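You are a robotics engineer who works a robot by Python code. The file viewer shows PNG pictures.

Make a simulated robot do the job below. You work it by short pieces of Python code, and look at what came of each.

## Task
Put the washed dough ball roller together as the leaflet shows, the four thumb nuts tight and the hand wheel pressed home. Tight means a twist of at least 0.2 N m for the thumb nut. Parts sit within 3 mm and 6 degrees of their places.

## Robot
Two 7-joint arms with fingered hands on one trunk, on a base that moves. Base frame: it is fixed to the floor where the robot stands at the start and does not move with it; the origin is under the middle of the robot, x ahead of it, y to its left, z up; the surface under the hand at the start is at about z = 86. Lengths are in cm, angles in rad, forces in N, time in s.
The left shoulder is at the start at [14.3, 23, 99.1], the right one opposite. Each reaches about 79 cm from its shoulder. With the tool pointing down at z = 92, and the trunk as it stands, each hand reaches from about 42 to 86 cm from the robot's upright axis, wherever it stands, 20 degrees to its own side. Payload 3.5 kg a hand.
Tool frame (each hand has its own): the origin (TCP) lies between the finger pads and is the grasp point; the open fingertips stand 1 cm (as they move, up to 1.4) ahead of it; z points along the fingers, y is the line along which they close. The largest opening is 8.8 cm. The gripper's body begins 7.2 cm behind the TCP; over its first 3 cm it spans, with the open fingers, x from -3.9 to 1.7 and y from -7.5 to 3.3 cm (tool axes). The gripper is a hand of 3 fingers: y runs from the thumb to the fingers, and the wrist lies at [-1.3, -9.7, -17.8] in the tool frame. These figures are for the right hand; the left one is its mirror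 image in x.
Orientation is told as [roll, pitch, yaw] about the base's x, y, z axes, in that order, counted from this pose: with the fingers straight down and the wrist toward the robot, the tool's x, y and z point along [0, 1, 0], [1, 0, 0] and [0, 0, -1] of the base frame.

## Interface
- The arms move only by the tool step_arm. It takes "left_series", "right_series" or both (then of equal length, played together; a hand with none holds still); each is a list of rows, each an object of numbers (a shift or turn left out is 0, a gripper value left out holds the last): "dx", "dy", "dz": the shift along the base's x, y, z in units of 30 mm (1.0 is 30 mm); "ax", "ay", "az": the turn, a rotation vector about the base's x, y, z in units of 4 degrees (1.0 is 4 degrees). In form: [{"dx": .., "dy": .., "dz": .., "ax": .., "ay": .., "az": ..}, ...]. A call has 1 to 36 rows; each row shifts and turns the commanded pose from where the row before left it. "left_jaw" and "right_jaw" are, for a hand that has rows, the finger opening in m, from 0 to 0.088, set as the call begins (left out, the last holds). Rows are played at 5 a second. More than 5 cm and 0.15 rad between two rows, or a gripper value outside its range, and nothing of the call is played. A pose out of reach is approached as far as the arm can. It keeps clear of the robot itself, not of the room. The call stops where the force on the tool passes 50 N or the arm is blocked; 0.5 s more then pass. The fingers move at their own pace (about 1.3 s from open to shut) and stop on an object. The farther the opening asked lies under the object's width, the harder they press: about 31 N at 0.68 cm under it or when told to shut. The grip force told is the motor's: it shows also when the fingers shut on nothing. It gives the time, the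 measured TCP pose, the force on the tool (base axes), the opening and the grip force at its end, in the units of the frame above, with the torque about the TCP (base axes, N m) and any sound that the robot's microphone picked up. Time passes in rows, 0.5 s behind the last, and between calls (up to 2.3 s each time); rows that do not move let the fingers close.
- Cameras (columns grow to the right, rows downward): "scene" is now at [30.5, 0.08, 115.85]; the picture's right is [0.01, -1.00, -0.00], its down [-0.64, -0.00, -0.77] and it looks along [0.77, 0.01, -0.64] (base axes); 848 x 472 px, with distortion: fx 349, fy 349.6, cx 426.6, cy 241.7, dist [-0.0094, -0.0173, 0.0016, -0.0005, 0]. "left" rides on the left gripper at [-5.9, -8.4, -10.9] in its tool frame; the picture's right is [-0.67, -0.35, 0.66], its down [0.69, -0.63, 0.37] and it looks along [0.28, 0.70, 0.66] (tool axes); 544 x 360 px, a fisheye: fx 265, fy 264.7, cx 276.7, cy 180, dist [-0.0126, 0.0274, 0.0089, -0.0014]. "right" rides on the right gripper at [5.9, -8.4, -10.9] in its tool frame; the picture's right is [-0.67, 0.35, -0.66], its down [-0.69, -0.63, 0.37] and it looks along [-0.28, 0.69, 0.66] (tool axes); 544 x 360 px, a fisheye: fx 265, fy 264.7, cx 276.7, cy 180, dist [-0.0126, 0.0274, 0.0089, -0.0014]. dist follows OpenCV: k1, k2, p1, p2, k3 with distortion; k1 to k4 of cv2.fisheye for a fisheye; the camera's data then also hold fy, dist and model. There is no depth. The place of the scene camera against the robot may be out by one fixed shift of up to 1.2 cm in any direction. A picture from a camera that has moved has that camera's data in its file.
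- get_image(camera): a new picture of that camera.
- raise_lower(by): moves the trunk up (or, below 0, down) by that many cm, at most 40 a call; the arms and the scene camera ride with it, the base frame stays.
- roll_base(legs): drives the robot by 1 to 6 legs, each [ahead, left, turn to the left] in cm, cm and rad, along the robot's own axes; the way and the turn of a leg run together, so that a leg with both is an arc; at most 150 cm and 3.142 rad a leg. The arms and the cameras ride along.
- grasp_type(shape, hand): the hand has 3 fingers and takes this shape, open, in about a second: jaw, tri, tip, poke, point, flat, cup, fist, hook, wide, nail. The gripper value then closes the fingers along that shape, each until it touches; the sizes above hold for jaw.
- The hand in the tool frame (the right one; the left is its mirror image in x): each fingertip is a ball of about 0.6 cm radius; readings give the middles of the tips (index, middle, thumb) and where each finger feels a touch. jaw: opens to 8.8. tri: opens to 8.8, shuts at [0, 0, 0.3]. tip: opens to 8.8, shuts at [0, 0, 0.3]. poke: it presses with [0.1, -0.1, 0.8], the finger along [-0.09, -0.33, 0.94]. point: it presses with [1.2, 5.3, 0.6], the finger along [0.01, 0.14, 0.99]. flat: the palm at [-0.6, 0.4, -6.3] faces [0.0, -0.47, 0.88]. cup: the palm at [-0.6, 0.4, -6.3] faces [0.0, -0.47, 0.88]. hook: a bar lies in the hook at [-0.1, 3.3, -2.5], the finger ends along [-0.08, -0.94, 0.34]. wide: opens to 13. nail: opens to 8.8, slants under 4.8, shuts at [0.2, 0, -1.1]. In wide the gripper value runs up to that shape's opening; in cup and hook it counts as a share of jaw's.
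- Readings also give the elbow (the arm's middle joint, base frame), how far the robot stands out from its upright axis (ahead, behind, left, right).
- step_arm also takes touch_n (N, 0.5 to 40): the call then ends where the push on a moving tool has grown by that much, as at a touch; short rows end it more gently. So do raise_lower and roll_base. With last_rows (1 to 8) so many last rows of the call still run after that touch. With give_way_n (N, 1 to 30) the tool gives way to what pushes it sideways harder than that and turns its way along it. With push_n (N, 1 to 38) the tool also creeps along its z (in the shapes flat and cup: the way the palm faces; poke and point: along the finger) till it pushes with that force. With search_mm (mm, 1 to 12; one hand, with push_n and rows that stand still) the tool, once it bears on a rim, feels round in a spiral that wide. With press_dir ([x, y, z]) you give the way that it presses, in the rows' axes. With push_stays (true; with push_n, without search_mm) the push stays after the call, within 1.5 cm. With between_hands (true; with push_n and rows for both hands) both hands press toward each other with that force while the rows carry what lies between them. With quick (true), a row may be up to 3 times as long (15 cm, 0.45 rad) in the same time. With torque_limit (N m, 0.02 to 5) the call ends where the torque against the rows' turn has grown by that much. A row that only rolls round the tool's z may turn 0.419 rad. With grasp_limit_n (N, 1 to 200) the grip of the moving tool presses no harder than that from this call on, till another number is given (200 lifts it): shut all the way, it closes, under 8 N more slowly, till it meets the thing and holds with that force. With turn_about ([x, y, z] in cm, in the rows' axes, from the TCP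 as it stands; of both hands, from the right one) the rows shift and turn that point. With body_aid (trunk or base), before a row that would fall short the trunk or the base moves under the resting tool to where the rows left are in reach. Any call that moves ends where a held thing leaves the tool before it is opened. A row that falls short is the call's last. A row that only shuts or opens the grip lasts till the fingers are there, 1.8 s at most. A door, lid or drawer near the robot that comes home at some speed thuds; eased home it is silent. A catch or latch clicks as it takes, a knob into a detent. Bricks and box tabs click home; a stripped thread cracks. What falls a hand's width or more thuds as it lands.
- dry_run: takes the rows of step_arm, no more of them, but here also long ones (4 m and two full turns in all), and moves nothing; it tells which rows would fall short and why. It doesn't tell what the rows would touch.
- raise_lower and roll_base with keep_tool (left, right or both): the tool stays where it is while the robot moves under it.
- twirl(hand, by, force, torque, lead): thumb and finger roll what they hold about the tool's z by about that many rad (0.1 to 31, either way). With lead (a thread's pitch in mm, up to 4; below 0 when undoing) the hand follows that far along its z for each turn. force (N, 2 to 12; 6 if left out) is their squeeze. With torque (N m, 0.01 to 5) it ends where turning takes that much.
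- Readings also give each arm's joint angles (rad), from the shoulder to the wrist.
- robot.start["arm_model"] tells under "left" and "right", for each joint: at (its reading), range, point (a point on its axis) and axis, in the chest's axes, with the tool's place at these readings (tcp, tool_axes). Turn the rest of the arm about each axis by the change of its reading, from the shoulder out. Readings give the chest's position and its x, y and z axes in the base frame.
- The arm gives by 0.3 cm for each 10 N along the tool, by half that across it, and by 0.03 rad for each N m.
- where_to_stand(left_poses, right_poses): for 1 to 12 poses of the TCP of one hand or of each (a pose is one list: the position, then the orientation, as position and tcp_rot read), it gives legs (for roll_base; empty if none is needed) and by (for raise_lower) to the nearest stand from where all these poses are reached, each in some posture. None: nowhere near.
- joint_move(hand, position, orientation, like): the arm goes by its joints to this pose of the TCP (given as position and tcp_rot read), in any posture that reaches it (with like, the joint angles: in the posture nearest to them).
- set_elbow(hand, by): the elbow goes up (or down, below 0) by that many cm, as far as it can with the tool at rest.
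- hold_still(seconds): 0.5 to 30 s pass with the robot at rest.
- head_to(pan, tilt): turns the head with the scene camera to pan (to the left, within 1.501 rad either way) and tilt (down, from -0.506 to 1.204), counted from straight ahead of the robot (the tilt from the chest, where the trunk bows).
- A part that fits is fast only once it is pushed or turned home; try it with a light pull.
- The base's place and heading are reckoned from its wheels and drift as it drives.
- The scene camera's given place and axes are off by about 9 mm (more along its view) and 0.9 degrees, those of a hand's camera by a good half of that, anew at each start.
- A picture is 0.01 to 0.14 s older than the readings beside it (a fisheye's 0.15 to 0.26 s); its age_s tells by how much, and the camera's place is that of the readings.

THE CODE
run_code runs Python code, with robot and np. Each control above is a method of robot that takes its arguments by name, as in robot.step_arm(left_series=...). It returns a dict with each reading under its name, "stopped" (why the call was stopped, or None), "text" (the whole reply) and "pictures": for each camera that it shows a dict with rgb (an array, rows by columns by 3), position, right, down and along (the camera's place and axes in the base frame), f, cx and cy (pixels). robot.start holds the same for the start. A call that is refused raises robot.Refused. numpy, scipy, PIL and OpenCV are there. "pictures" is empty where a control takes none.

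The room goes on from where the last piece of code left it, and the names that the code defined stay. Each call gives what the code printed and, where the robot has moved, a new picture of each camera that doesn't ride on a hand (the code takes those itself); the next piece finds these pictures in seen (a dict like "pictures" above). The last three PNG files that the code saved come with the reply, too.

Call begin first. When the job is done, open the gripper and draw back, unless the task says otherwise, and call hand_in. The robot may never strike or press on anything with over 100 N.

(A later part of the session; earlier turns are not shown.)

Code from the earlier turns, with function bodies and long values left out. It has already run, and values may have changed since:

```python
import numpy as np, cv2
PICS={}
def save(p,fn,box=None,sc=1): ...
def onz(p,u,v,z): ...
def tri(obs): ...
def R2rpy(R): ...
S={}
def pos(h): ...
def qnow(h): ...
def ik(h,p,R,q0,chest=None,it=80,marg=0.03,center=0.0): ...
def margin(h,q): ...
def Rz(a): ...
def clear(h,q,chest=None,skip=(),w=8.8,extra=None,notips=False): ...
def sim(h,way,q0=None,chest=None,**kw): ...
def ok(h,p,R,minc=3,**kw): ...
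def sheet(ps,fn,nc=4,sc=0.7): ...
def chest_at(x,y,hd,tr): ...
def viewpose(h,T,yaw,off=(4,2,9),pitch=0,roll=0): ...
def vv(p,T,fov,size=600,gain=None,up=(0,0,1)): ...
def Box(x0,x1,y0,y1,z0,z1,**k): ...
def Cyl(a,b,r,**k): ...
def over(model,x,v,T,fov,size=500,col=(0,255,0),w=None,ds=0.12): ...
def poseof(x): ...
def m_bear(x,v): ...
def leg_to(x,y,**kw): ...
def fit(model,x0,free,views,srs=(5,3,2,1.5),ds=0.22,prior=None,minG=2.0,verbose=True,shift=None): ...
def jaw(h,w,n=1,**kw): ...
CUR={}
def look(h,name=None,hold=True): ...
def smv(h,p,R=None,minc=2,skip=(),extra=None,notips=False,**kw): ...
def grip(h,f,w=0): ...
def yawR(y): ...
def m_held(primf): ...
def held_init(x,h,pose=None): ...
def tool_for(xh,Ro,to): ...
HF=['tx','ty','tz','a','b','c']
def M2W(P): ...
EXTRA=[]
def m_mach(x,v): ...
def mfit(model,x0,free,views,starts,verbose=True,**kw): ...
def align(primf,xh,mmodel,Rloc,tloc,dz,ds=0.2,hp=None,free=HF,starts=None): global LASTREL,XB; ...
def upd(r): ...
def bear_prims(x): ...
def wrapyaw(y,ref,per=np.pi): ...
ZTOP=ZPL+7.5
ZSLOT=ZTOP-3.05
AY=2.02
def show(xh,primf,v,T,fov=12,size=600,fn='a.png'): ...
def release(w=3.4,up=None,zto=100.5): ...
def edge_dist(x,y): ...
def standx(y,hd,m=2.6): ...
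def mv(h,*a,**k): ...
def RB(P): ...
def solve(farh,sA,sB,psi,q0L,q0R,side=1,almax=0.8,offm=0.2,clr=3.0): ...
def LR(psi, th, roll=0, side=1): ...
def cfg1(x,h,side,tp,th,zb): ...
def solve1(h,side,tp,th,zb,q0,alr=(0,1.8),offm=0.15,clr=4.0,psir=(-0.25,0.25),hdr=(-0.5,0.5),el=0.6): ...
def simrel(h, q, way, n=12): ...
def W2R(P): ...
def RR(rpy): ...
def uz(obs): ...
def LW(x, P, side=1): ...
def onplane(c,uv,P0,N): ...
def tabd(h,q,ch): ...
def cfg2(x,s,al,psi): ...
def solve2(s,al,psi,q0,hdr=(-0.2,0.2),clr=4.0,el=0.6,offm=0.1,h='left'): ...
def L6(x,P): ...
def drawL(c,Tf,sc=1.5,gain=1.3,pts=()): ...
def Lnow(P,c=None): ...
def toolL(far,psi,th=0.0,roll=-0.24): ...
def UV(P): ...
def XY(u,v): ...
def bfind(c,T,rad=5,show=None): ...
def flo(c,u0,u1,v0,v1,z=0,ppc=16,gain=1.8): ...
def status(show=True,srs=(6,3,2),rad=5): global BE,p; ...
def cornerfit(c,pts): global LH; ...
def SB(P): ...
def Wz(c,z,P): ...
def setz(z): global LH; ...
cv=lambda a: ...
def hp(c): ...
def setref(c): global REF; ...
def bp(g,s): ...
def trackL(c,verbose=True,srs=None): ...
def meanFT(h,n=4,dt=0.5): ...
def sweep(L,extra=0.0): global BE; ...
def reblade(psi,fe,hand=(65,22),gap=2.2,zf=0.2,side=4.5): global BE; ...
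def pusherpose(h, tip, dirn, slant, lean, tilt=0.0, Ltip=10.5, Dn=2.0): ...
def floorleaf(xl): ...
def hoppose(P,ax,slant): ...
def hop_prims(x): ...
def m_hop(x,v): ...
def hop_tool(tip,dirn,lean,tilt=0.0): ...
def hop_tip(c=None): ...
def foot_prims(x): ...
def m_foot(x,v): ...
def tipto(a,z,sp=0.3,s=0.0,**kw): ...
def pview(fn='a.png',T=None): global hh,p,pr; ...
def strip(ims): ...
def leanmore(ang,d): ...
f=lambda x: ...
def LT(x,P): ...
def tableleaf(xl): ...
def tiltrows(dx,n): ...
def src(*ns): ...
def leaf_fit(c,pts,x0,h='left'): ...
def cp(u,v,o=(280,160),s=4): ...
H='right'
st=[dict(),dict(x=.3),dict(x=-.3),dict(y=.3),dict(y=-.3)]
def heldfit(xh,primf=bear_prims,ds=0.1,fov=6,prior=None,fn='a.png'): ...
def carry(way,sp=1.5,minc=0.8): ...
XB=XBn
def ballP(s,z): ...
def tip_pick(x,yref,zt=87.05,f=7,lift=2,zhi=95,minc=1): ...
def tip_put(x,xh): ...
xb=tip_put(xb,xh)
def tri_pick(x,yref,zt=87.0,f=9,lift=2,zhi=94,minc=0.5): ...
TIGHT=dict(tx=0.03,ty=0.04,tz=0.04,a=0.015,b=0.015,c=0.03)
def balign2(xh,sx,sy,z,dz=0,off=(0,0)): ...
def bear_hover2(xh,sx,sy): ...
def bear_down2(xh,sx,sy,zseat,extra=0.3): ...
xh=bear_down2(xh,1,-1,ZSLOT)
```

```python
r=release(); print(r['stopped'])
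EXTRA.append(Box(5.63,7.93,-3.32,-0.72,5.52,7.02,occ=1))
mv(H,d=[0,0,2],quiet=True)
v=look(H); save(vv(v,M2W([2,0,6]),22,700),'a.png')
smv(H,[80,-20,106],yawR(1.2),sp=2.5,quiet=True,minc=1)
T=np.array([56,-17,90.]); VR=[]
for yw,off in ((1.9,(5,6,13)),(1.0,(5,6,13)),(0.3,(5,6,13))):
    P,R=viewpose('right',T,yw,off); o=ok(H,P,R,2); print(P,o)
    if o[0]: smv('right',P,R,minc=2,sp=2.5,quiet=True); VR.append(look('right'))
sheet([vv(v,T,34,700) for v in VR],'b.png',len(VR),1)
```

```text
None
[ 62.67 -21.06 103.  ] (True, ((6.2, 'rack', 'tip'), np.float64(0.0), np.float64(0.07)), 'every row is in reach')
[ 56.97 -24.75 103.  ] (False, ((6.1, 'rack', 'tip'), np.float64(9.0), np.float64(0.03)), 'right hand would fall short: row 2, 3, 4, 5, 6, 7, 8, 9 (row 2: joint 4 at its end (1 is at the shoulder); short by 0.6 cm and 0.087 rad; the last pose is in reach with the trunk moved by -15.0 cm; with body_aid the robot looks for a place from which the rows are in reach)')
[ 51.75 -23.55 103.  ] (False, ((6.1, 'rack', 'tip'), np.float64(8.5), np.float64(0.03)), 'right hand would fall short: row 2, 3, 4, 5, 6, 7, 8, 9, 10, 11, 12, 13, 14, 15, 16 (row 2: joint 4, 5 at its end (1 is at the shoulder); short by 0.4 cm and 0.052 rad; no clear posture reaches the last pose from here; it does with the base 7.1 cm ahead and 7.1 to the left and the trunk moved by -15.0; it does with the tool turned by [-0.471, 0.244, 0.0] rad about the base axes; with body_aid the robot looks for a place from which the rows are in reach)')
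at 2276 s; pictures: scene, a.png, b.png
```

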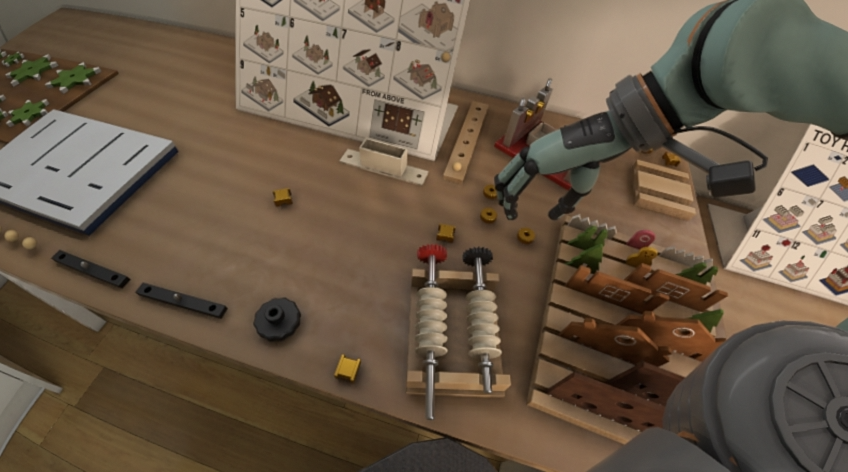

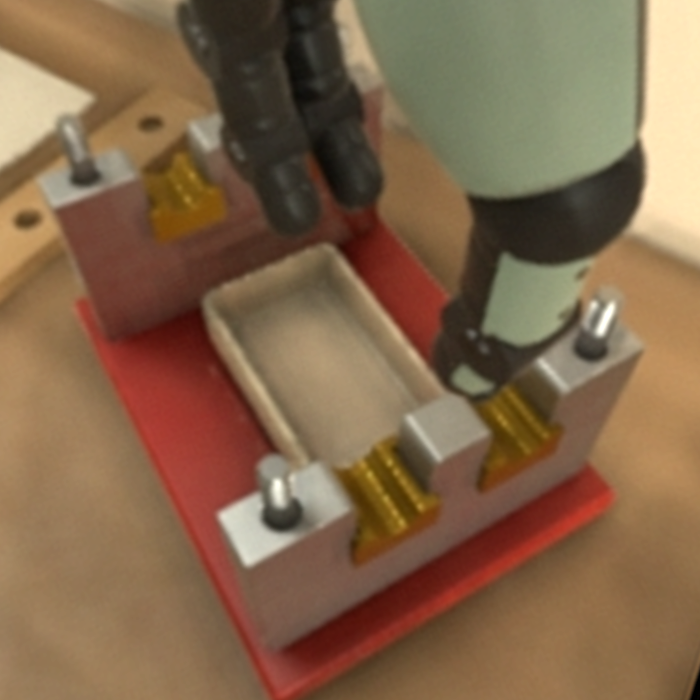

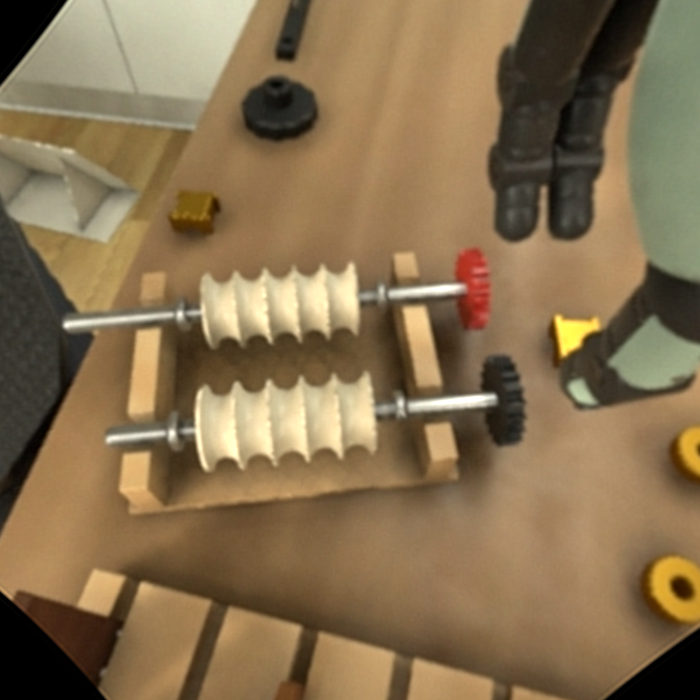

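```python
tr=-S['trunk travel left (down, up)'][0]; print(tr)
q0=qnow(H); print(q0)
for bx,by in ((20.8,-28),(15,-28),(10,-28),(5,-28),(15,-38),(10,-38),(20,-42),(10,-20),(5,-20)):
  for t in (tr,tr+10):
    ch=chest_at(bx,by,0.87,t); out=[]
    for P,yw in (([54,-15,91.5],0.5),([57,-21,91.5],0.5),([56,-18,103],0.5),(M2W([0,0,8.3]),1.27)):
        q,e=ik(H,np.array(P,float),yawR(yw),q0,ch,center=0.15); out.append((round(float(e),1),round(float(margin(H,q).min()),2),clear(H,q,ch,skip=('rollers',))[:2]))
    print(bx,by,round(t),out)
```

```text
19.7
[ 1.56  2.19 -1.25  2.46  2.54 -1.01 -0.26]
20.8 -28 20 [(15.0, 0.03, (-2.6, 'table')), (7.6, 0.03, (3.4, 'table')), (4.3, 0.03, (12.0, 'rack')), (0.0, 0.36, (0.3, 'pl1'))]
20.8 -28 30 [(12.4, 0.03, (3.0, 'rack')), (8.3, 0.03, (-0.2, 'rack')), (13.7, 0.03, (4.7, 'rack')), (0.0, 0.46, (0.3, 'pl1'))]
15 -28 20 [(12.1, 0.03, (-1.9, 'table')), (4.6, 0.03, (3.9, 'table')), (2.0, 0.03, (11.1, 'rack')), (0.0, 0.42, (0.3, 'pl1'))]
15 -28 30 [(6.0, 0.03, (7.1, 'rack')), (5.4, 0.03, (-0.1, 'rack')), (0.7, 0.03, (10.0, 'rack')), (0.9, 0.04, (0.1, 'pl1'))]
10 -28 20 [(0.0, 0.04, (4.8, 'table')), (7.7, 0.03, (-2.1, 'rack')), (0.0, 0.03, (9.6, 'rack')), (3.0, 0.03, (-0.5, 'pl1'))]
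10 -28 30 [(0.0, 0.18, (2.8, 'rack')), (0.0, 0.12, (3.1, 'rack')), (0.0, 0.11, (9.6, 'rack')), (6.4, 0.03, (-0.7, 'pl1'))]
5 -28 20 [(0.0, 0.06, (4.8, 'table')), (0.0, 0.05, (3.1, 'rack')), (0.0, 0.09, (9.6, 'rack')), (8.1, 0.03, (-0.1, 'pl1'))]
5 -28 30 [(0.0, 0.28, (4.8, 'table')), (0.0, 0.24, (3.1, 'rack')), (0.0, 0.15, (9.6, 'rack')), (11.7, 0.03, (2.9, 'stud1-1'))]
15 -38 20 [(0.0, 0.15, (4.8, 'table')), (0.0, 0.03, (3.1, 'rack')), (0.0, 0.04, (9.6, 'rack')), (0.0, 0.48, (0.3, 'pl1'))]
15 -38 30 [(0.0, 0.4, (0.7, 'rack')), (0.0, 0.25, (1.9, 'rack')), (0.0, 0.19, (9.6, 'rack')), (3.6, 0.06, (-1.5, 'pl1'))]
10 -38 20 [(0.0, 0.23, (4.8, 'table')), (0.0, 0.11, (3.1, 'rack')), (0.0, 0.2, (9.6, 'rack')), (4.8, 0.03, (-1.1, 'pl1'))]
10 -38 30 [(0.0, 0.47, (4.8, 'table')), (0.0, 0.34, (3.1, 'rack')), (0.0, 0.29, (9.6, 'rack')), (8.7, 0.03, (0.4, 'stud1-1'))]
20 -42 20 [(0.0, 0.1, (4.8, 'table')), (4.0, 0.03, (1.4, 'rack')), (5.1, 0.03, (9.6, 'rack')), (0.0, 0.63, (0.3, 'pl1'))]
20 -42 30 [(0.0, 0.4, (-0.1, 'rack')), (0.0, 0.31, (0.2, 'rack')), (0.0, 0.25, (9.6, 'rack')), (0.0, 0.42, (0.3, 'pl1'))]
10 -20 20 [(4.5, 0.03, (3.9, 'table')), (5.8, 0.03, (3.3, 'table')), (4.6, 0.03, (12.1, 'rack')), (3.1, 0.09, (0.2, 'pl1'))]
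10 -20 30 [(3.9, 0.03, (4.7, 'table')), (0.8, 0.03, (2.6, 'rack')), (3.0, 0.03, (10.6, 'rack')), (5.8, 0.14, (-1.0, 'pl1'))]
5 -20 20 [(2.0, 0.03, (4.3, 'table')), (3.2, 0.03, (0.7, 'rack')), (1.1, 0.03, (10.1, 'rack')), (8.0, 0.1, (0.3, 'pl1'))]
5 -20 30 [(0.0, 0.14, (4.8, 'table')), (0.0, 0.13, (3.1, 'rack')), (0.0, 0.04, (9.6, 'rack')), (11.1, 0.05, (3.3, 'pl1'))]
at 2276 s; pictures: none, as the robot has not moved
```

```python
print(onz(PICS['floor2'],565,341,0),onz(PICS['floor2'],600,341,0))
for bx,by in ((16,-37),(18,-38),(16,-40),(18,-41),(17,-44),(20,-44)):
  for t in (22,25,28):
    ch=chest_at(bx,by,0.87,t); out=[]
    for P,yw in (([54,-15,91.5],0.5),([57,-21,91.5],0.5),([57,-18,101],0.5),(M2W([0,2,8.3]),1.27),(M2W([0,2,15]),1.27)):
        q,e=ik(H,np.array(P,float),yawR(yw),q0,ch,center=0.15); out.append((round(float(e),1),round(float(margin(H,q).min()),2),clear(H,q,ch,skip=('rollers','pl1','pl-1'),notips=True)[:2]))
    print(bx,by,round(t),out)
```

```text
[ 52.47 -51.66   0.  ] [ 55.46 -66.66   0.  ]
16 -37 22 [(5.5, 0.03, (6.2, 'rack')), (0.7, 0.03, (3.1, 'rack')), (0.0, 0.03, (11.4, 'rack')), (0.4, 0.09, (2.7, 'stud-11')), (0.5, 0.07, (7.7, 'stud-11'))]
16 -37 25 [(0.0, 0.22, (4.6, 'rack')), (2.9, 0.03, (2.5, 'rack')), (0.5, 0.03, (11.3, 'rack')), (1.9, 0.03, (3.3, 'stud11')), (1.5, 0.03, (7.8, 'stud-11'))]
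16 -37 28 [(0.0, 0.3, (1.0, 'rack')), (5.4, 0.03, (2.9, 'rack')), (0.0, 0.14, (11.4, 'rack')), (3.2, 0.03, (3.1, 'stud1-1')), (2.4, 0.03, (8.1, 'stud-11'))]
18 -38 22 [(7.0, 0.03, (5.7, 'rack')), (2.2, 0.03, (2.5, 'rack')), (0.6, 0.03, (11.2, 'rack')), (0.0, 0.55, (2.4, 'stud-11')), (0.0, 0.56, (7.6, 'stud-11'))]
18 -38 25 [(0.0, 0.21, (6.5, 'rack')), (4.3, 0.03, (2.3, 'rack')), (2.0, 0.03, (11.1, 'rack')), (0.0, 0.34, (2.4, 'stud-11')), (0.0, 0.42, (7.6, 'stud-11'))]
18 -38 28 [(0.0, 0.32, (1.2, 'rack')), (6.7, 0.03, (3.2, 'rack')), (0.0, 0.14, (11.4, 'rack')), (1.4, 0.04, (3.1, 'stud11')), (0.2, 0.16, (7.6, 'stud-11'))]
16 -40 22 [(0.0, 0.26, (7.8, 'rack')), (2.4, 0.03, (2.3, 'rack')), (0.0, 0.17, (11.4, 'rack')), (1.6, 0.03, (3.1, 'stud11')), (1.7, 0.03, (7.8, 'stud-11'))]
16 -40 25 [(0.0, 0.33, (4.5, 'rack')), (4.7, 0.03, (2.2, 'rack')), (0.0, 0.2, (11.4, 'rack')), (2.9, 0.03, (3.4, 'stud1-1')), (2.5, 0.03, (8.1, 'stud-11'))]
16 -40 28 [(0.0, 0.41, (1.7, 'rack')), (0.0, 0.24, (1.3, 'rack')), (0.0, 0.24, (11.4, 'rack')), (4.2, 0.03, (2.2, 'stud1-1')), (3.4, 0.03, (7.9, 'stud1-1'))]
18 -41 22 [(0.0, 0.18, (7.9, 'rack')), (3.9, 0.03, (1.9, 'rack')), (0.0, 0.18, (11.4, 'rack')), (0.0, 0.39, (2.4, 'stud-11')), (0.0, 0.37, (7.6, 'stud-11'))]
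18 -41 25 [(0.0, 0.27, (6.0, 'rack')), (6.0, 0.03, (2.3, 'rack')), (0.0, 0.21, (11.4, 'rack')), (0.9, 0.04, (3.0, 'stud11')), (0.4, 0.22, (7.7, 'stud-11'))]
18 -41 28 [(0.0, 0.43, (1.6, 'rack')), (0.0, 0.25, (0.7, 'rack')), (0.0, 0.25, (11.4, 'rack')), (2.5, 0.06, (3.2, 'stud11')), (1.6, 0.03, (7.8, 'stud-11'))]
17 -44 22 [(0.0, 0.3, (7.9, 'rack')), (0.0, 0.21, (3.1, 'rack')), (0.0, 0.3, (11.4, 'rack')), (2.1, 0.03, (3.1, 'stud11')), (2.1, 0.03, (7.9, 'stud-11'))]
17 -44 25 [(0.0, 0.4, (5.1, 'rack')), (0.0, 0.28, (3.1, 'rack')), (0.0, 0.33, (11.4, 'rack')), (3.4, 0.03, (2.9, 'stud1-1')), (2.9, 0.03, (8.1, 'stud-11'))]
17 -44 28 [(0.0, 0.55, (3.3, 'rack')), (0.0, 0.36, (1.9, 'rack')), (0.0, 0.37, (11.4, 'rack')), (4.8, 0.06, (1.9, 'stud1-1')), (3.9, 0.03, (7.5, 'stud1-1'))]
20 -44 22 [(0.0, 0.16, (7.9, 'rack')), (6.6, 0.03, (1.8, 'rack')), (0.0, 0.27, (11.4, 'rack')), (0.0, 0.57, (2.4, 'stud-11')), (0.0, 0.56, (7.6, 'stud-11'))]
20 -44 25 [(0.0, 0.24, (6.9, 'rack')), (0.0, 0.25, (3.1, 'rack')), (0.0, 0.29, (11.4, 'rack')), (0.0, 0.3, (2.4, 'stud-11')), (0.0, 0.4, (7.6, 'stud-11'))]
20 -44 28 [(0.0, 0.42, (2.7, 'rack')), (0.0, 0.33, (1.5, 'rack')), (0.0, 0.31, (11.4, 'rack')), (1.6, 0.09, (2.9, 'stud11')), (0.4, 0.09, (7.7, 'stud-11'))]
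at 2276 s; pictures: none, as the robot has not moved
```

```python
upd(robot.raise_lower(by=6)); CUR.clear()
leg_to(10,-38); CUR.clear(); print(S['robot x, y, heading'],S['trunk travel left (down, up)'])
upd(robot.grasp_type(shape='tri',hand=H)); jaw(H,8.8,n=5); print(S['right_fingertips'],S['right_gripper_width'])
VR=[]; T=np.array([55.5,-17,90.])
for yw,off in ((1.9,(5,6,12)),(1.2,(5,6,12)),(0.5,(5,6,12))):
    P,R=viewpose('right',T,yw,off); o=ok(H,P,R,2); print(P,o)
    if o[0]: smv('right',P,R,minc=2,sp=2.5,quiet=True); VR.append(look('right'))
sheet([vv(v,T,32,640) for v in VR],'b.png',len(VR),1)
```

```text
[9.77, -38.2, 0.873] [-25.7, 19.7]
[[0.74, 4.97, 0.2], [-0.73, 5.03, 0.27], [0.1, -5.06, 0.11]] 7.99
[ 62.17 -21.06 102.  ] (True, ((5.3, 'rack', 'tip'), np.float64(0.0), np.float64(0.2)), 'every row is in reach')
[ 57.99 -24.4  102.  ] (True, ((4.9, 'rack', 'tip'), np.float64(0.0), np.float64(0.17)), 'every row is in reach')
[ 52.63 -24.26 102.  ] (False, ((0.3, 'rack', 'fore'), np.float64(0.9), np.float64(0.03)), 'right hand would fall short: row 7, 8 (row 7: joint 4, 6 at its end (1 is at the shoulder); short by 0.5 cm and 0.035 rad; another posture of the arm reaches the last pose; with body_aid the robot looks for a place from which the rows are in reach)')
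at 2289 s; pictures: scene, b.png
```

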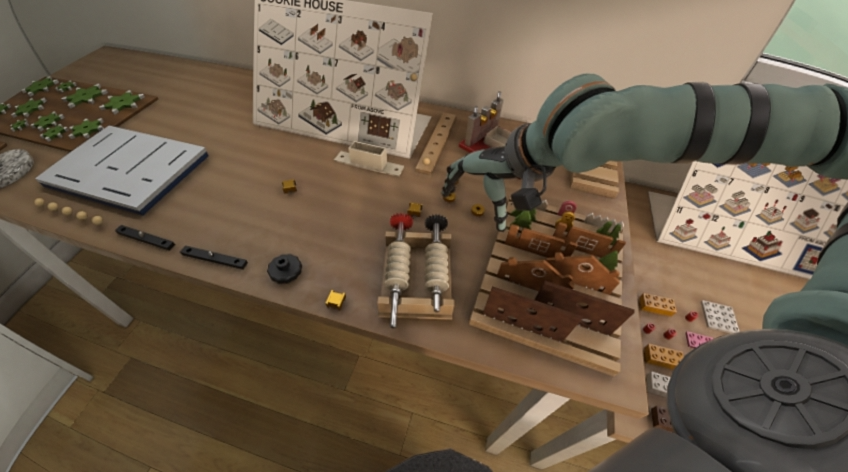

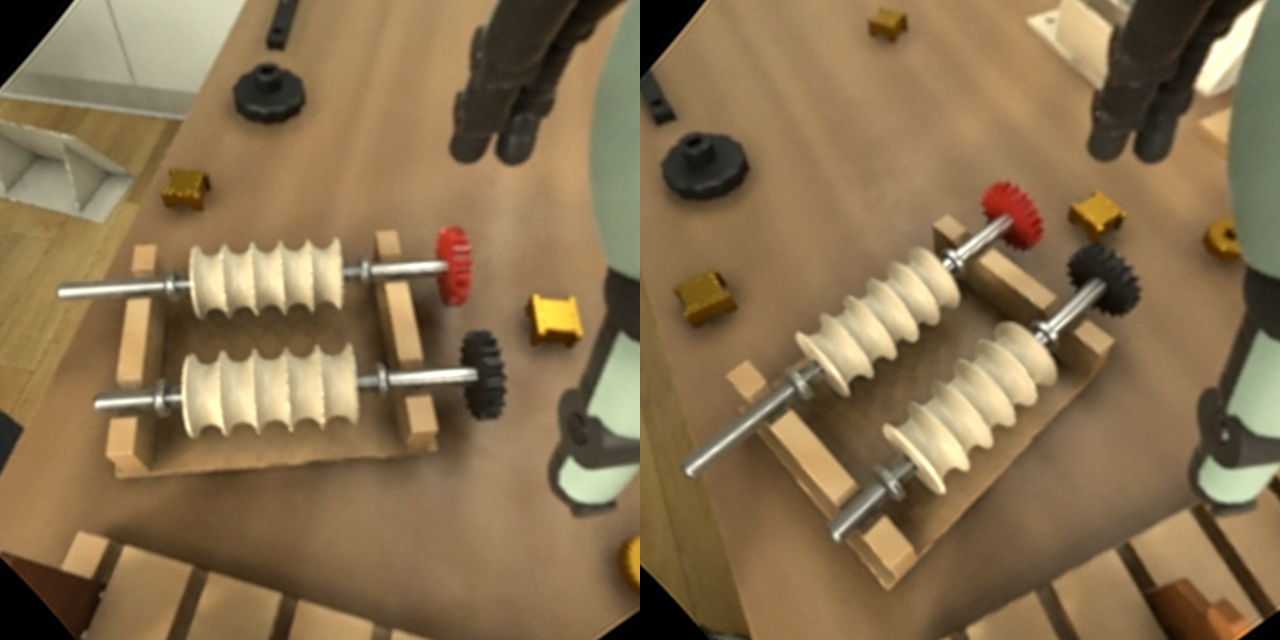

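```python
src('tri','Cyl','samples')
Wv=[vv(v,T,32,640) for v in VR]
def T2(a,b): return tri([(Wv[0],a[0],a[1]),(Wv[1],b[0],b[1])]) 
try:
    for n,a,b in (('red end',(60,291),(48,470)),('red gear',(443,267),(368,220)),('blk end',(97,403),(195,533)),('blk gear',(475,375),(462,285)),('red colR',(172,287),(158,380)),('red colL',(363,270),(312,258)),('blk colR',(162,399),(250,482)),('blk colL',(383,379),(404,334))):
        print(n,T2(a,b))
except Exception as e: print('ERR',e)
```

```text
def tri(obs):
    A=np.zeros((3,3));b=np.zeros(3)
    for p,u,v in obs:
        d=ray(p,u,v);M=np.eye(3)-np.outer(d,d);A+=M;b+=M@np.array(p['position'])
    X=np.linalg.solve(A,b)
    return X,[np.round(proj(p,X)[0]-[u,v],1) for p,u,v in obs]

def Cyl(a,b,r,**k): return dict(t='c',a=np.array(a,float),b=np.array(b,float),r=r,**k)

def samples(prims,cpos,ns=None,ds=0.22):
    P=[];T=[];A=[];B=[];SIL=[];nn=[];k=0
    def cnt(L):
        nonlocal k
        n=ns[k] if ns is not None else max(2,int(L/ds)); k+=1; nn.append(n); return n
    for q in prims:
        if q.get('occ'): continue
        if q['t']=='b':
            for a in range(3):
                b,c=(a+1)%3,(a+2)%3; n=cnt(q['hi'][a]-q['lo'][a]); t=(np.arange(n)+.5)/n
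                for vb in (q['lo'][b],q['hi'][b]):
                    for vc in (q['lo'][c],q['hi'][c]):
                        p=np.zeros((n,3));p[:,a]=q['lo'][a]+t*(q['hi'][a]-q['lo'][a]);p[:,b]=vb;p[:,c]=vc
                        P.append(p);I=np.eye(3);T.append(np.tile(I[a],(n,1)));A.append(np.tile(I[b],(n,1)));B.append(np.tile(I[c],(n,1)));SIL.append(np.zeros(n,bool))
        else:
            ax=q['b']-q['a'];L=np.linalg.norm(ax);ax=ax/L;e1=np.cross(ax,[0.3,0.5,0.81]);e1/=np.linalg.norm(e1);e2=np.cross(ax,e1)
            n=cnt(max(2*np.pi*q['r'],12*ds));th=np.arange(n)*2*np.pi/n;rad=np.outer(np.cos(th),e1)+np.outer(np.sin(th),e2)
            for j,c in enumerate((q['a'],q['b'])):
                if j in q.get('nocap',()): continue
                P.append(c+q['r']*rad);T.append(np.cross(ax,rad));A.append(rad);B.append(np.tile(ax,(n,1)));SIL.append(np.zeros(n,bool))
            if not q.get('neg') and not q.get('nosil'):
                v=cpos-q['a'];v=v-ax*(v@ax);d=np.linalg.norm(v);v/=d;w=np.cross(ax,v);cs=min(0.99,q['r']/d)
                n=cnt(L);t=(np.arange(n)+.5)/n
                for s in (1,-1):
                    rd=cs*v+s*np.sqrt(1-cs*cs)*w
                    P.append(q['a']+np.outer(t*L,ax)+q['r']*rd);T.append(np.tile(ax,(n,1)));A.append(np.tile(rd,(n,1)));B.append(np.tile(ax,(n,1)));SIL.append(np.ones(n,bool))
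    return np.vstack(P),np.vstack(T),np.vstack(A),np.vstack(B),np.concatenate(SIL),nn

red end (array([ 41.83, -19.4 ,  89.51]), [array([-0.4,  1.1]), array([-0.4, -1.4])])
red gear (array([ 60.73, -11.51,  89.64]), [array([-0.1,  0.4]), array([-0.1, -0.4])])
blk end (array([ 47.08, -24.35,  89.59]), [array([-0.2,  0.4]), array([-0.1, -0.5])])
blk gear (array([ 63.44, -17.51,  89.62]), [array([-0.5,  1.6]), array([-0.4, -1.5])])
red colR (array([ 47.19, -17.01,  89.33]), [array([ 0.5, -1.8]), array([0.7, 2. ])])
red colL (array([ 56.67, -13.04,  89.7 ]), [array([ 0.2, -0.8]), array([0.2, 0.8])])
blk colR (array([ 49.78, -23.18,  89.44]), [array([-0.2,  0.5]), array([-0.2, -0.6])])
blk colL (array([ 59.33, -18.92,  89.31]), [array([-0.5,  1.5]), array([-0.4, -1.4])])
at 2289 s; pictures: none, as the robot has not moved
```

```python
def roll_prims(x):
    h=x['hb']; pr=[Cyl([h,0,0],[x['xe'],0,0],x['rs'],nocap=(0,)),Cyl([-x['xg'],0,0],[-h,0,0],x['rs'],nocap=(0,1))]
    for s in (1,-1): pr.append(Cyl([s*x['xc']-x['tc']/2,0,0],[s*x['xc']+x['tc']/2,0,0],x['rc'],nosil=1))
    for k in range(6):
        c=(k-2.5)/2.5*(h-0.04); pr.append(Cyl([c-0.04,0,0],[c+0.04,0,0],x['rb'],nosil=1,nocap=((0,) if k>2 else (1,))))
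    pr.append(Cyl([-h+0.01,0,0],[h-0.01,0,0],x['rb']-0.45,occ=1))
    pr.append(Cyl([-x['xg']-x['tg'],0,0],[-x['xg'],0,0],x['rg']))
    return pr
def m_roll(x,v): return (roll_prims(x),)+poseof(x)
RD=dict(hb=3.9,rs=0.48,xg=9.5,xc=5.15,tc=0.3,rc=0.85,rb=2.0,rg=2.05,tg=0.8)
xr=dict(RD,xe=11.0,x=51.93,y=-15.05,z=89.57,yaw=-2.746); xk=dict(RD,xe=8.1,x=54.55,y=-21.1,z=89.57,yaw=-2.746)
out=[]
for x in (xr,xk):
    x=fit(m_roll,x,['x','y','z','yaw'],VR,srs=(5,3,2),ds=0.15)
    x=fit(m_roll,x,['x','y','z','yaw','hb','rs','xg','xc','tc','rc','rb','rg','tg','xe'],VR,srs=(3,2,1.5),ds=0.12,prior=dict(hb=.3,rs=.1,xg=.3,xc=.3,tc=.1,rc=.15,rb=.2,rg=.2,tg=.2,xe=.3)); out.append(x)
xr,xk=out
ims=[]
for v in VR:
    w=over(m_roll,xr,v,[53.5,-17.5,89.6],26,800); w=over(m_roll,xk,v,None,26,w=w,col=(0,0,255)); ims.append(w)
sheet(ims,'a.png',2,1)
```

```text
{'x': 51.882, 'y': -14.824, 'z': 89.236, 'yaw': -2.772} med 0.56 n 1272 in 0.53 maxshift 0.01
{'x': 51.893, 'y': -14.85, 'z': 89.286, 'yaw': -2.75, 'hb': 3.759, 'rs': 0.324, 'xg': 9.694, 'xc': 5.155, 'tc': 0.33, 'rc': 0.833, 'rb': 2.111, 'rg': 2.091, 'tg': 0.676, 'xe': 11.14} med 0.36 n 1603 in 0.68 maxshift 0.02
{'x': 54.467, 'y': -20.943, 'z': 89.202, 'yaw': -2.769} med 0.63 n 1164 in 0.48 maxshift 0.02
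{'x': 54.452, 'y': -21.019, 'z': 89.358, 'yaw': -2.749, 'hb': 3.831, 'rs': 0.306, 'xg': 9.714, 'xc': 5.136, 'tc': 0.327, 'rc': 0.844, 'rb': 1.992, 'rg': 2.111, 'tg': 0.647, 'xe': 8.176} med 0.33 n 1475 in 0.72 maxshift 0.03
at 2289 s; pictures: a.png
```

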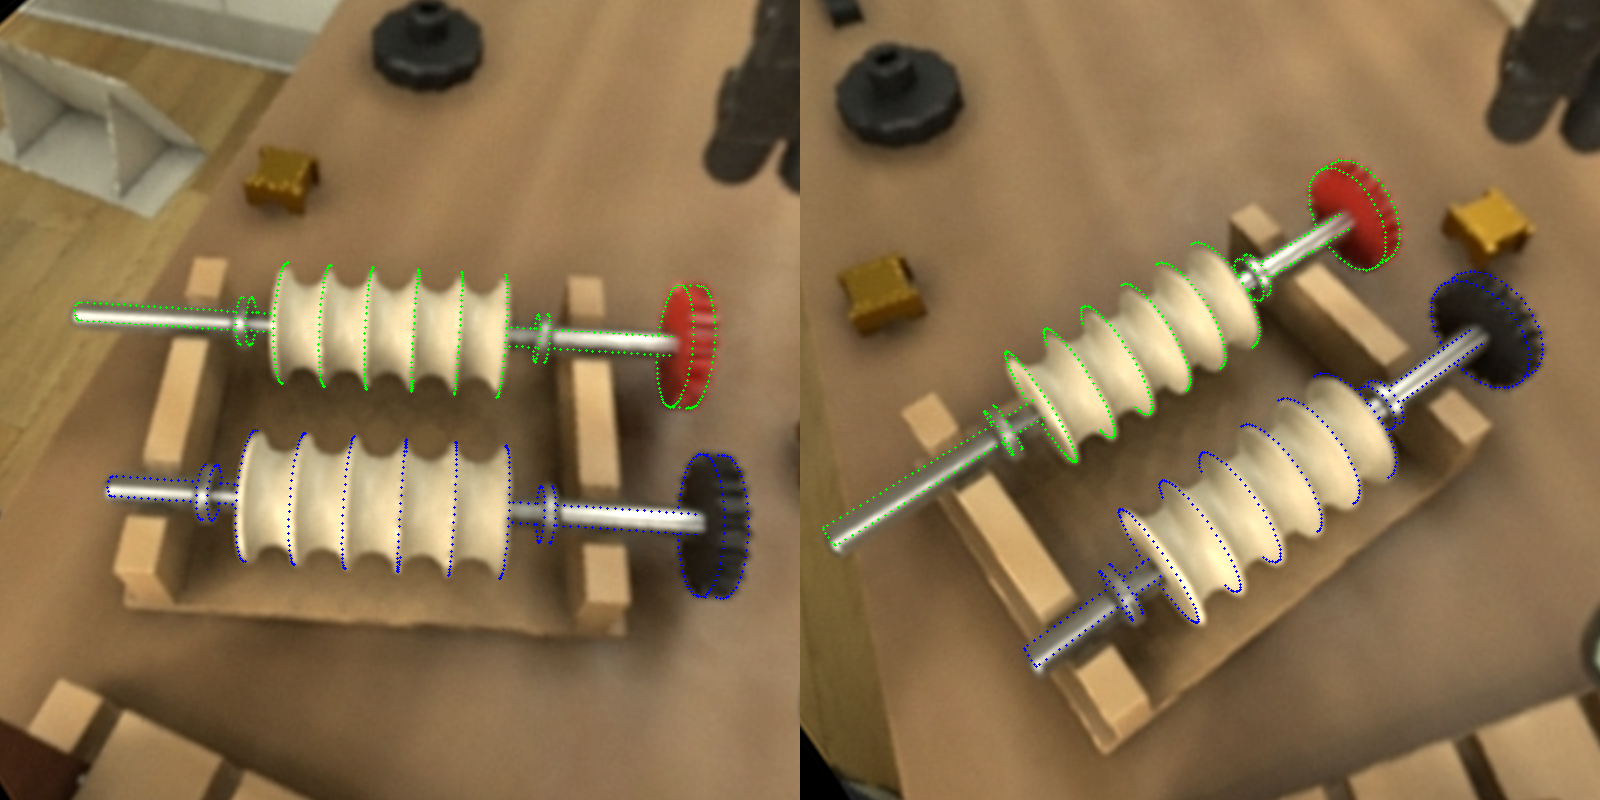

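```python
RD=dict(hb=3.8,rs=0.42,xg=9.7,xc=5.15,tc=0.33,rc=0.83,rb=2.02,rg=2.1,tg=0.66)
xr.update(RD); xk.update(RD)
mv(H,[58,-20,103],yawR(0.8),sp=2,quiet=True)
upd(robot.grasp_type(shape='tip',hand=H)); jaw(H,8.8,n=5); print(S['right_fingertips'],S['right_gripper_width'])
R=yawR(xk['yaw']+np.pi)
print(sim(H,[(np.array([xk['x'],xk['y'],99.]),R),(np.array([xk['x'],xk['y'],90.9]),R)],skip=('rollers',))[0])
smv(H,[xk['x'],xk['y'],99],R,minc=1.5,quiet=True); smv(H,[xk['x'],xk['y'],93.2],R,minc=1.5,skip=('rollers',),sp=0.8)
v=look(H); xk=fit(m_roll,xk,['x','y','z','yaw'],[v],srs=(5,3,1.5),ds=0.15,prior=dict(z=0.1)); save(over(m_roll,xk,v,[xk['x'],xk['y'],91],22,800),'a.png'); print(clear(H,qnow(H),skip=('rollers',)),margin(H,qnow(H)))
```

```text
[[-0.09, 4.86, 0.16], [-0.7, -0.24, -4.03], [0.1, -5.06, 0.11]] 8.24
[((5.4, 'rack', 'tip'), np.float64(0.0), np.float64(0.13)), ((3.0, 'rack', 'hand'), np.float64(0.0), np.float64(0.15))]
 r p [54.33, -21.05, 93.13] r [0.0, 0.002, 0.393] F [-0.4, -0.9, -0.6] T [0.02, -0.01, 0.01] w 8.24 g 0.2 
{'x': 54.401, 'y': -21.041, 'z': 89.23, 'yaw': -2.756} med 0.48 n 448 in 0.58 
(4.3, 'rack', 'finger') [1.77 1.35 1.25 0.16 1.5  0.9  0.41]
at 2299 s; pictures: scene, a.png
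```

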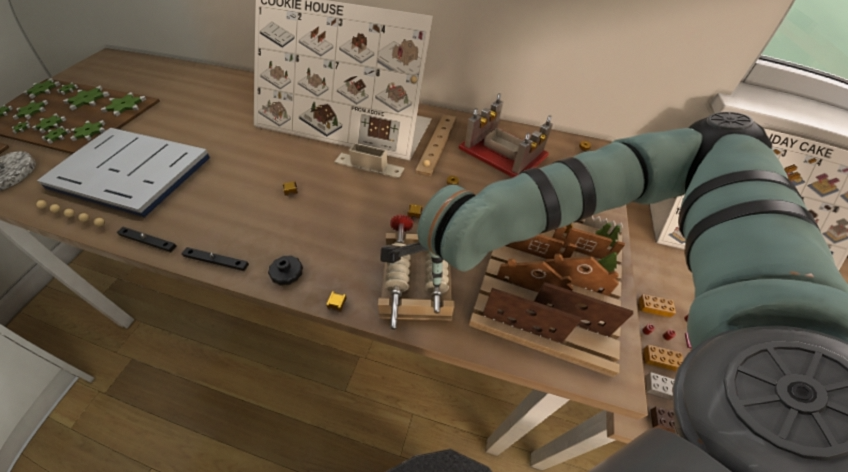

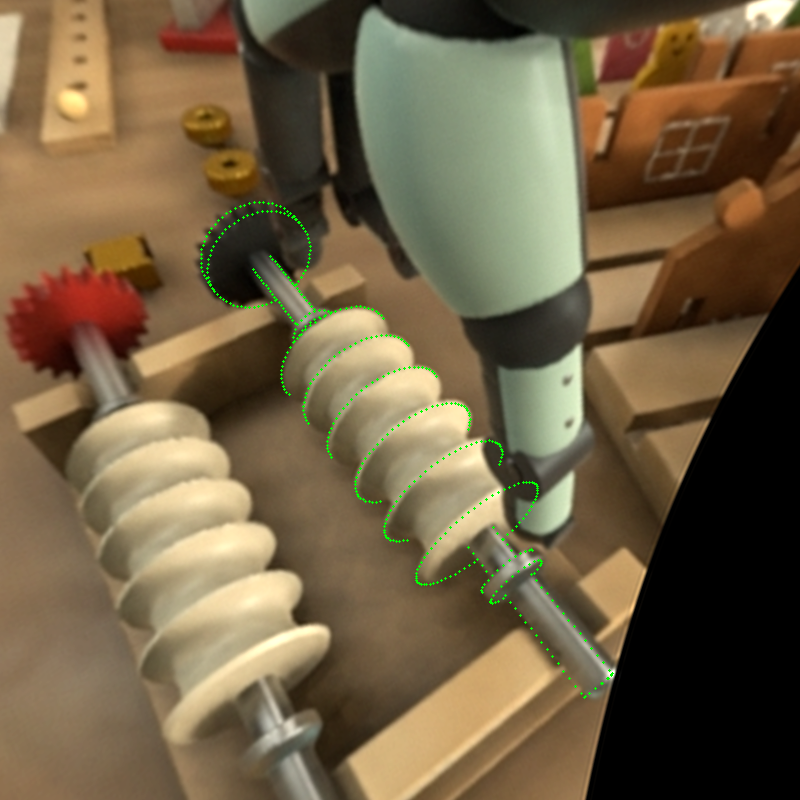

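```python
R=yawR(xk['yaw']+np.pi); P=np.array([xk['x'],xk['y'],92.3])+R@[0,0.1,0]
mv(H,P,R,sp=0.4,quiet=True); v=look(H); print(pos(H)-P)
P2=P.copy(); P2[2]=90.5
r=mv(H,P2,R,sp=0.1,touch_n=2.0); print(S.get('right_touch'),S['right_fingertips'])
v=look(H); print(S['right_mean force']); save(over(m_roll,xk,v,[xk['x'],xk['y'],90],18,800),'a.png')
```

```text
[ 0.08 -0.08 -0.05]
 r p [54.53, -21.1, 90.77] r [-0.003, 0.003, 0.384] F [-0.3, 1.0, 1.5] T [0.02, -0.01, -0.03] w 7.47 g 0.0 STOP: stopped in row 16 (right hand): the force on the tool changed by as much as was asked
[[-0.03, 5.0, 0.58], None, [-0.11, -5.11, 0.58]] [[-0.04, 5.04, 0.14], [-0.7, -0.24, -4.03], [0.02, -4.97, 0.08]]
[-0.02, 0.31, 1.91]
at 2305 s; pictures: scene, a.png
```

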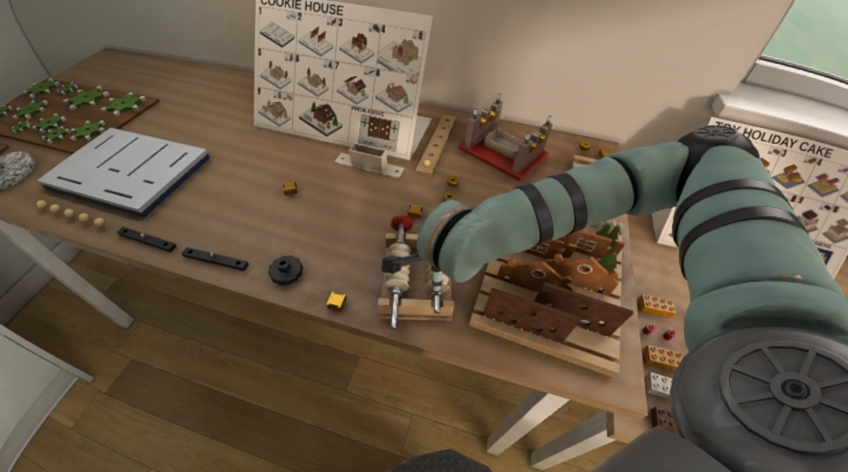

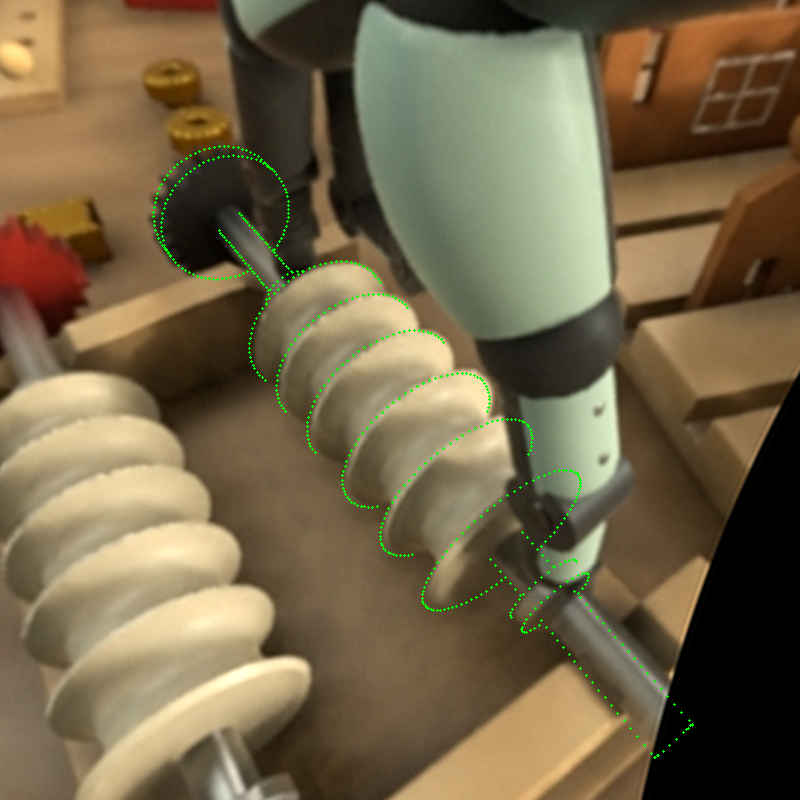

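```python
mv(H,d=[0,0,0.08],sp=0.1,quiet=True)
xhk=held_init(xk,H); grip(H,14); print(S.get('right_touch'),S['right_mean force'])
mv(H,d=[0,0,0.6],sp=0.1,quiet=True); print(meanFT(H,2),S.get('right_touch'),S['right_fingertips'])
v=look(H)
def rollfit(xh,v,prior=None,starts=None): return mfit(m_held(roll_prims),xh,HF,[v],starts or [dict(),dict(ty=-.2),dict(ty=.2)],srs=(5,2.5,1.5),ds=0.15,prior=prior or dict(tx=.15,ty=.3,tz=0.15,a=.03,b=.01,c=.03))
xhk=rollfit(xhk,v); save(over(m_held(roll_prims),xhk,v,v['tcp']-[0,0,1],18,800),'a.png')
```

```text
r p [54.45, -21.2, 90.94] r [-0.002, 0.005, 0.385] F [-1.3, -0.2, 0.3] T [-0.01, 0.07, -0.03] w 7.79 g 13.7 
   tips [[0.05, 4.2, 0.36], [-0.74, -0.29, -4.64], [-0.06, -4.43, 0.3]]
[[0.1, 3.75, -0.39], None, [0.05, -3.89, -0.27]] [-0.57, -0.2, 1.44]
(array([-0.25, -0.04, -2.73]), array([-0.03,  0.01,  0.01])) [[0.21, 3.84, -0.34], None, [0.12, -3.92, -0.2]] [[0.05, 4.2, 0.36], [-0.7, -0.13, -4.98], [-0.06, -4.43, 0.3]]
{'tx': 0.037, 'ty': -0.042, 'tz': 1.829, 'a': -0.015, 'b': -0.0, 'c': -0.005} med 0.57 n 355 in 0.52
at 2312 s; pictures: scene, a.png
```

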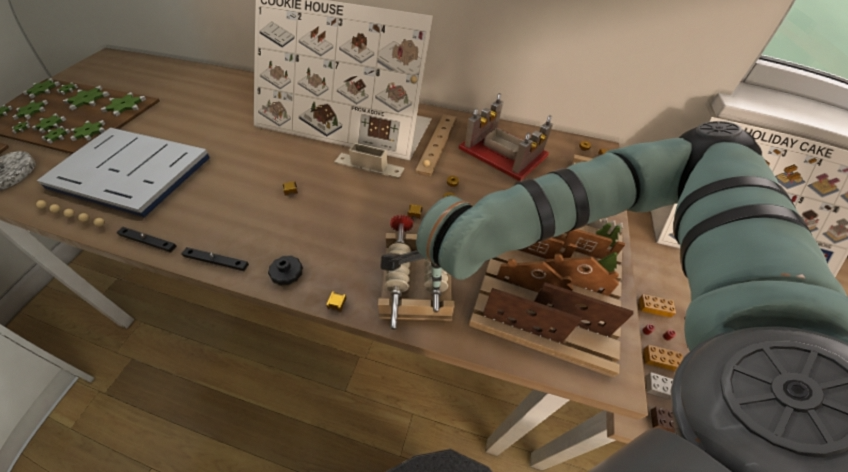

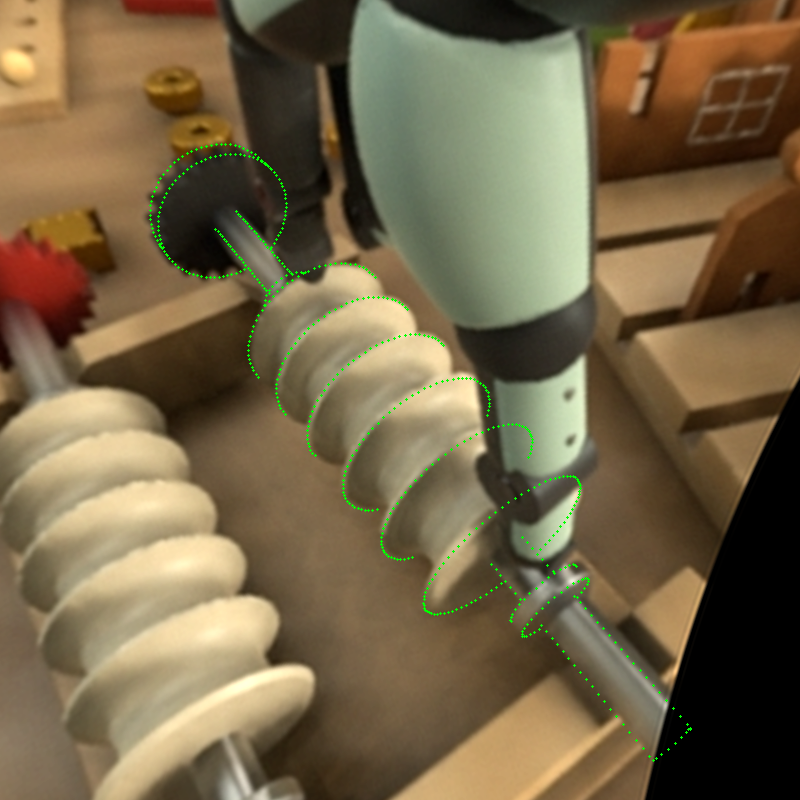

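```python
v0=v
upd(robot.hold_still(seconds=8)); v=look(H); x2=rollfit(xhk,v); print(S['right_mean force'],S.get('right_touch'),S['right_gripper_width'],S['right_gripper_force'])
def tview(v,c=(0,0,1.5),fov=14,size=500):
    return vv(v,v['tcp']+v['Rt']@np.array(c,float),fov,size,up=-v['Rt'][:,2],gain=1.2)['rgb']
a,b=tview(v0),tview(v); sheet([a,b,np.clip(128+2*(a.astype(int)-b),0,255).astype('u1')],'a.png',3,1)
```

```text
{'tx': 0.023, 'ty': -0.018, 'tz': 1.86, 'a': -0.024, 'b': -0.0, 'c': -0.014} med 0.58 n 373 in 0.52
[-0.03, -0.17, -2.31] [[0.11, 3.9, -0.29], None, [-0.04, -3.95, -0.16]] 7.82 13.9
at 2321 s; pictures: scene, a.png
```

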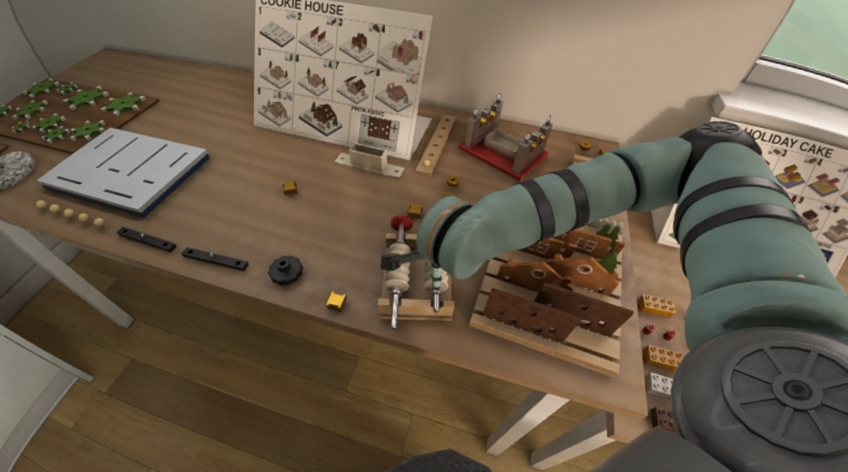

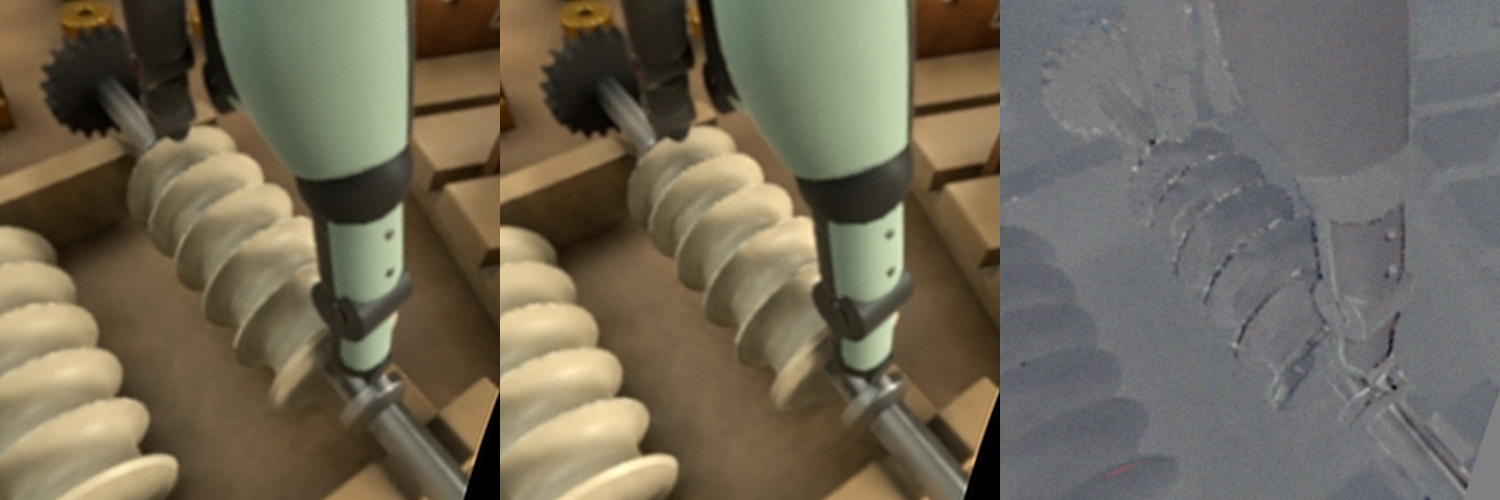

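```python
xhk=x2
mv(H,d=[0,0,1.5],sp=0.3,quiet=True); mv(H,d=[0,0,3.2],sp=0.7,quiet=True)
print(standx(-30,0.87,2.7))
leg_to(standx(-30,0.87,2.7)-0.2,-30); CUR.clear(); print(S['robot x, y, heading'],edge_dist(*S['robot x, y, heading'][:2]))
v=look(H); xhk=rollfit(xhk,v); print(pos(H),S['right_mean force'],S.get('right_touch'),S['right_gripper_width']); save(over(m_held(roll_prims),xhk,v,v['tcp']-[0,0,1],18,700),'a.png')
Rm=poseof(XB)[0]
P,R=tool_for(xhk,Rm,M2W([0,AY,13.5])); print(P,R2rpy(R))
print(sim(H,[(np.array([74,-19,97.]),yawR(1.1)),(np.array([82,-20,102.]),R),(P,R)],skip=('rollers',))[0])
```

```text
20.56644737558919
[20.5, -29.82, 0.866] 22.161185929695858
{'tx': -0.022, 'ty': -0.056, 'tz': 2.054, 'a': -0.021, 'b': 0.0, 'c': -0.009} med 0.45 n 328 in 0.59
[ 65.   -13.29  96.2 ] [0.07, 0.09, -2.6] [[0.07, 3.79, 0.39], None, [0.05, -3.85, 0.28]] 7.91
[ 97.81 -22.43 101.95] [-0.    0.02  1.26]
[((3.6, 'rack', 'tip'), np.float64(0.0), np.float64(0.12)), ((4.5, 'rack', 'tip'), np.float64(0.0), np.float64(0.38)), ((4.1, 'stud1-1', 'tip'), np.float64(0.0), np.float64(0.47))]
at 2326 s; pictures: scene, a.png
```

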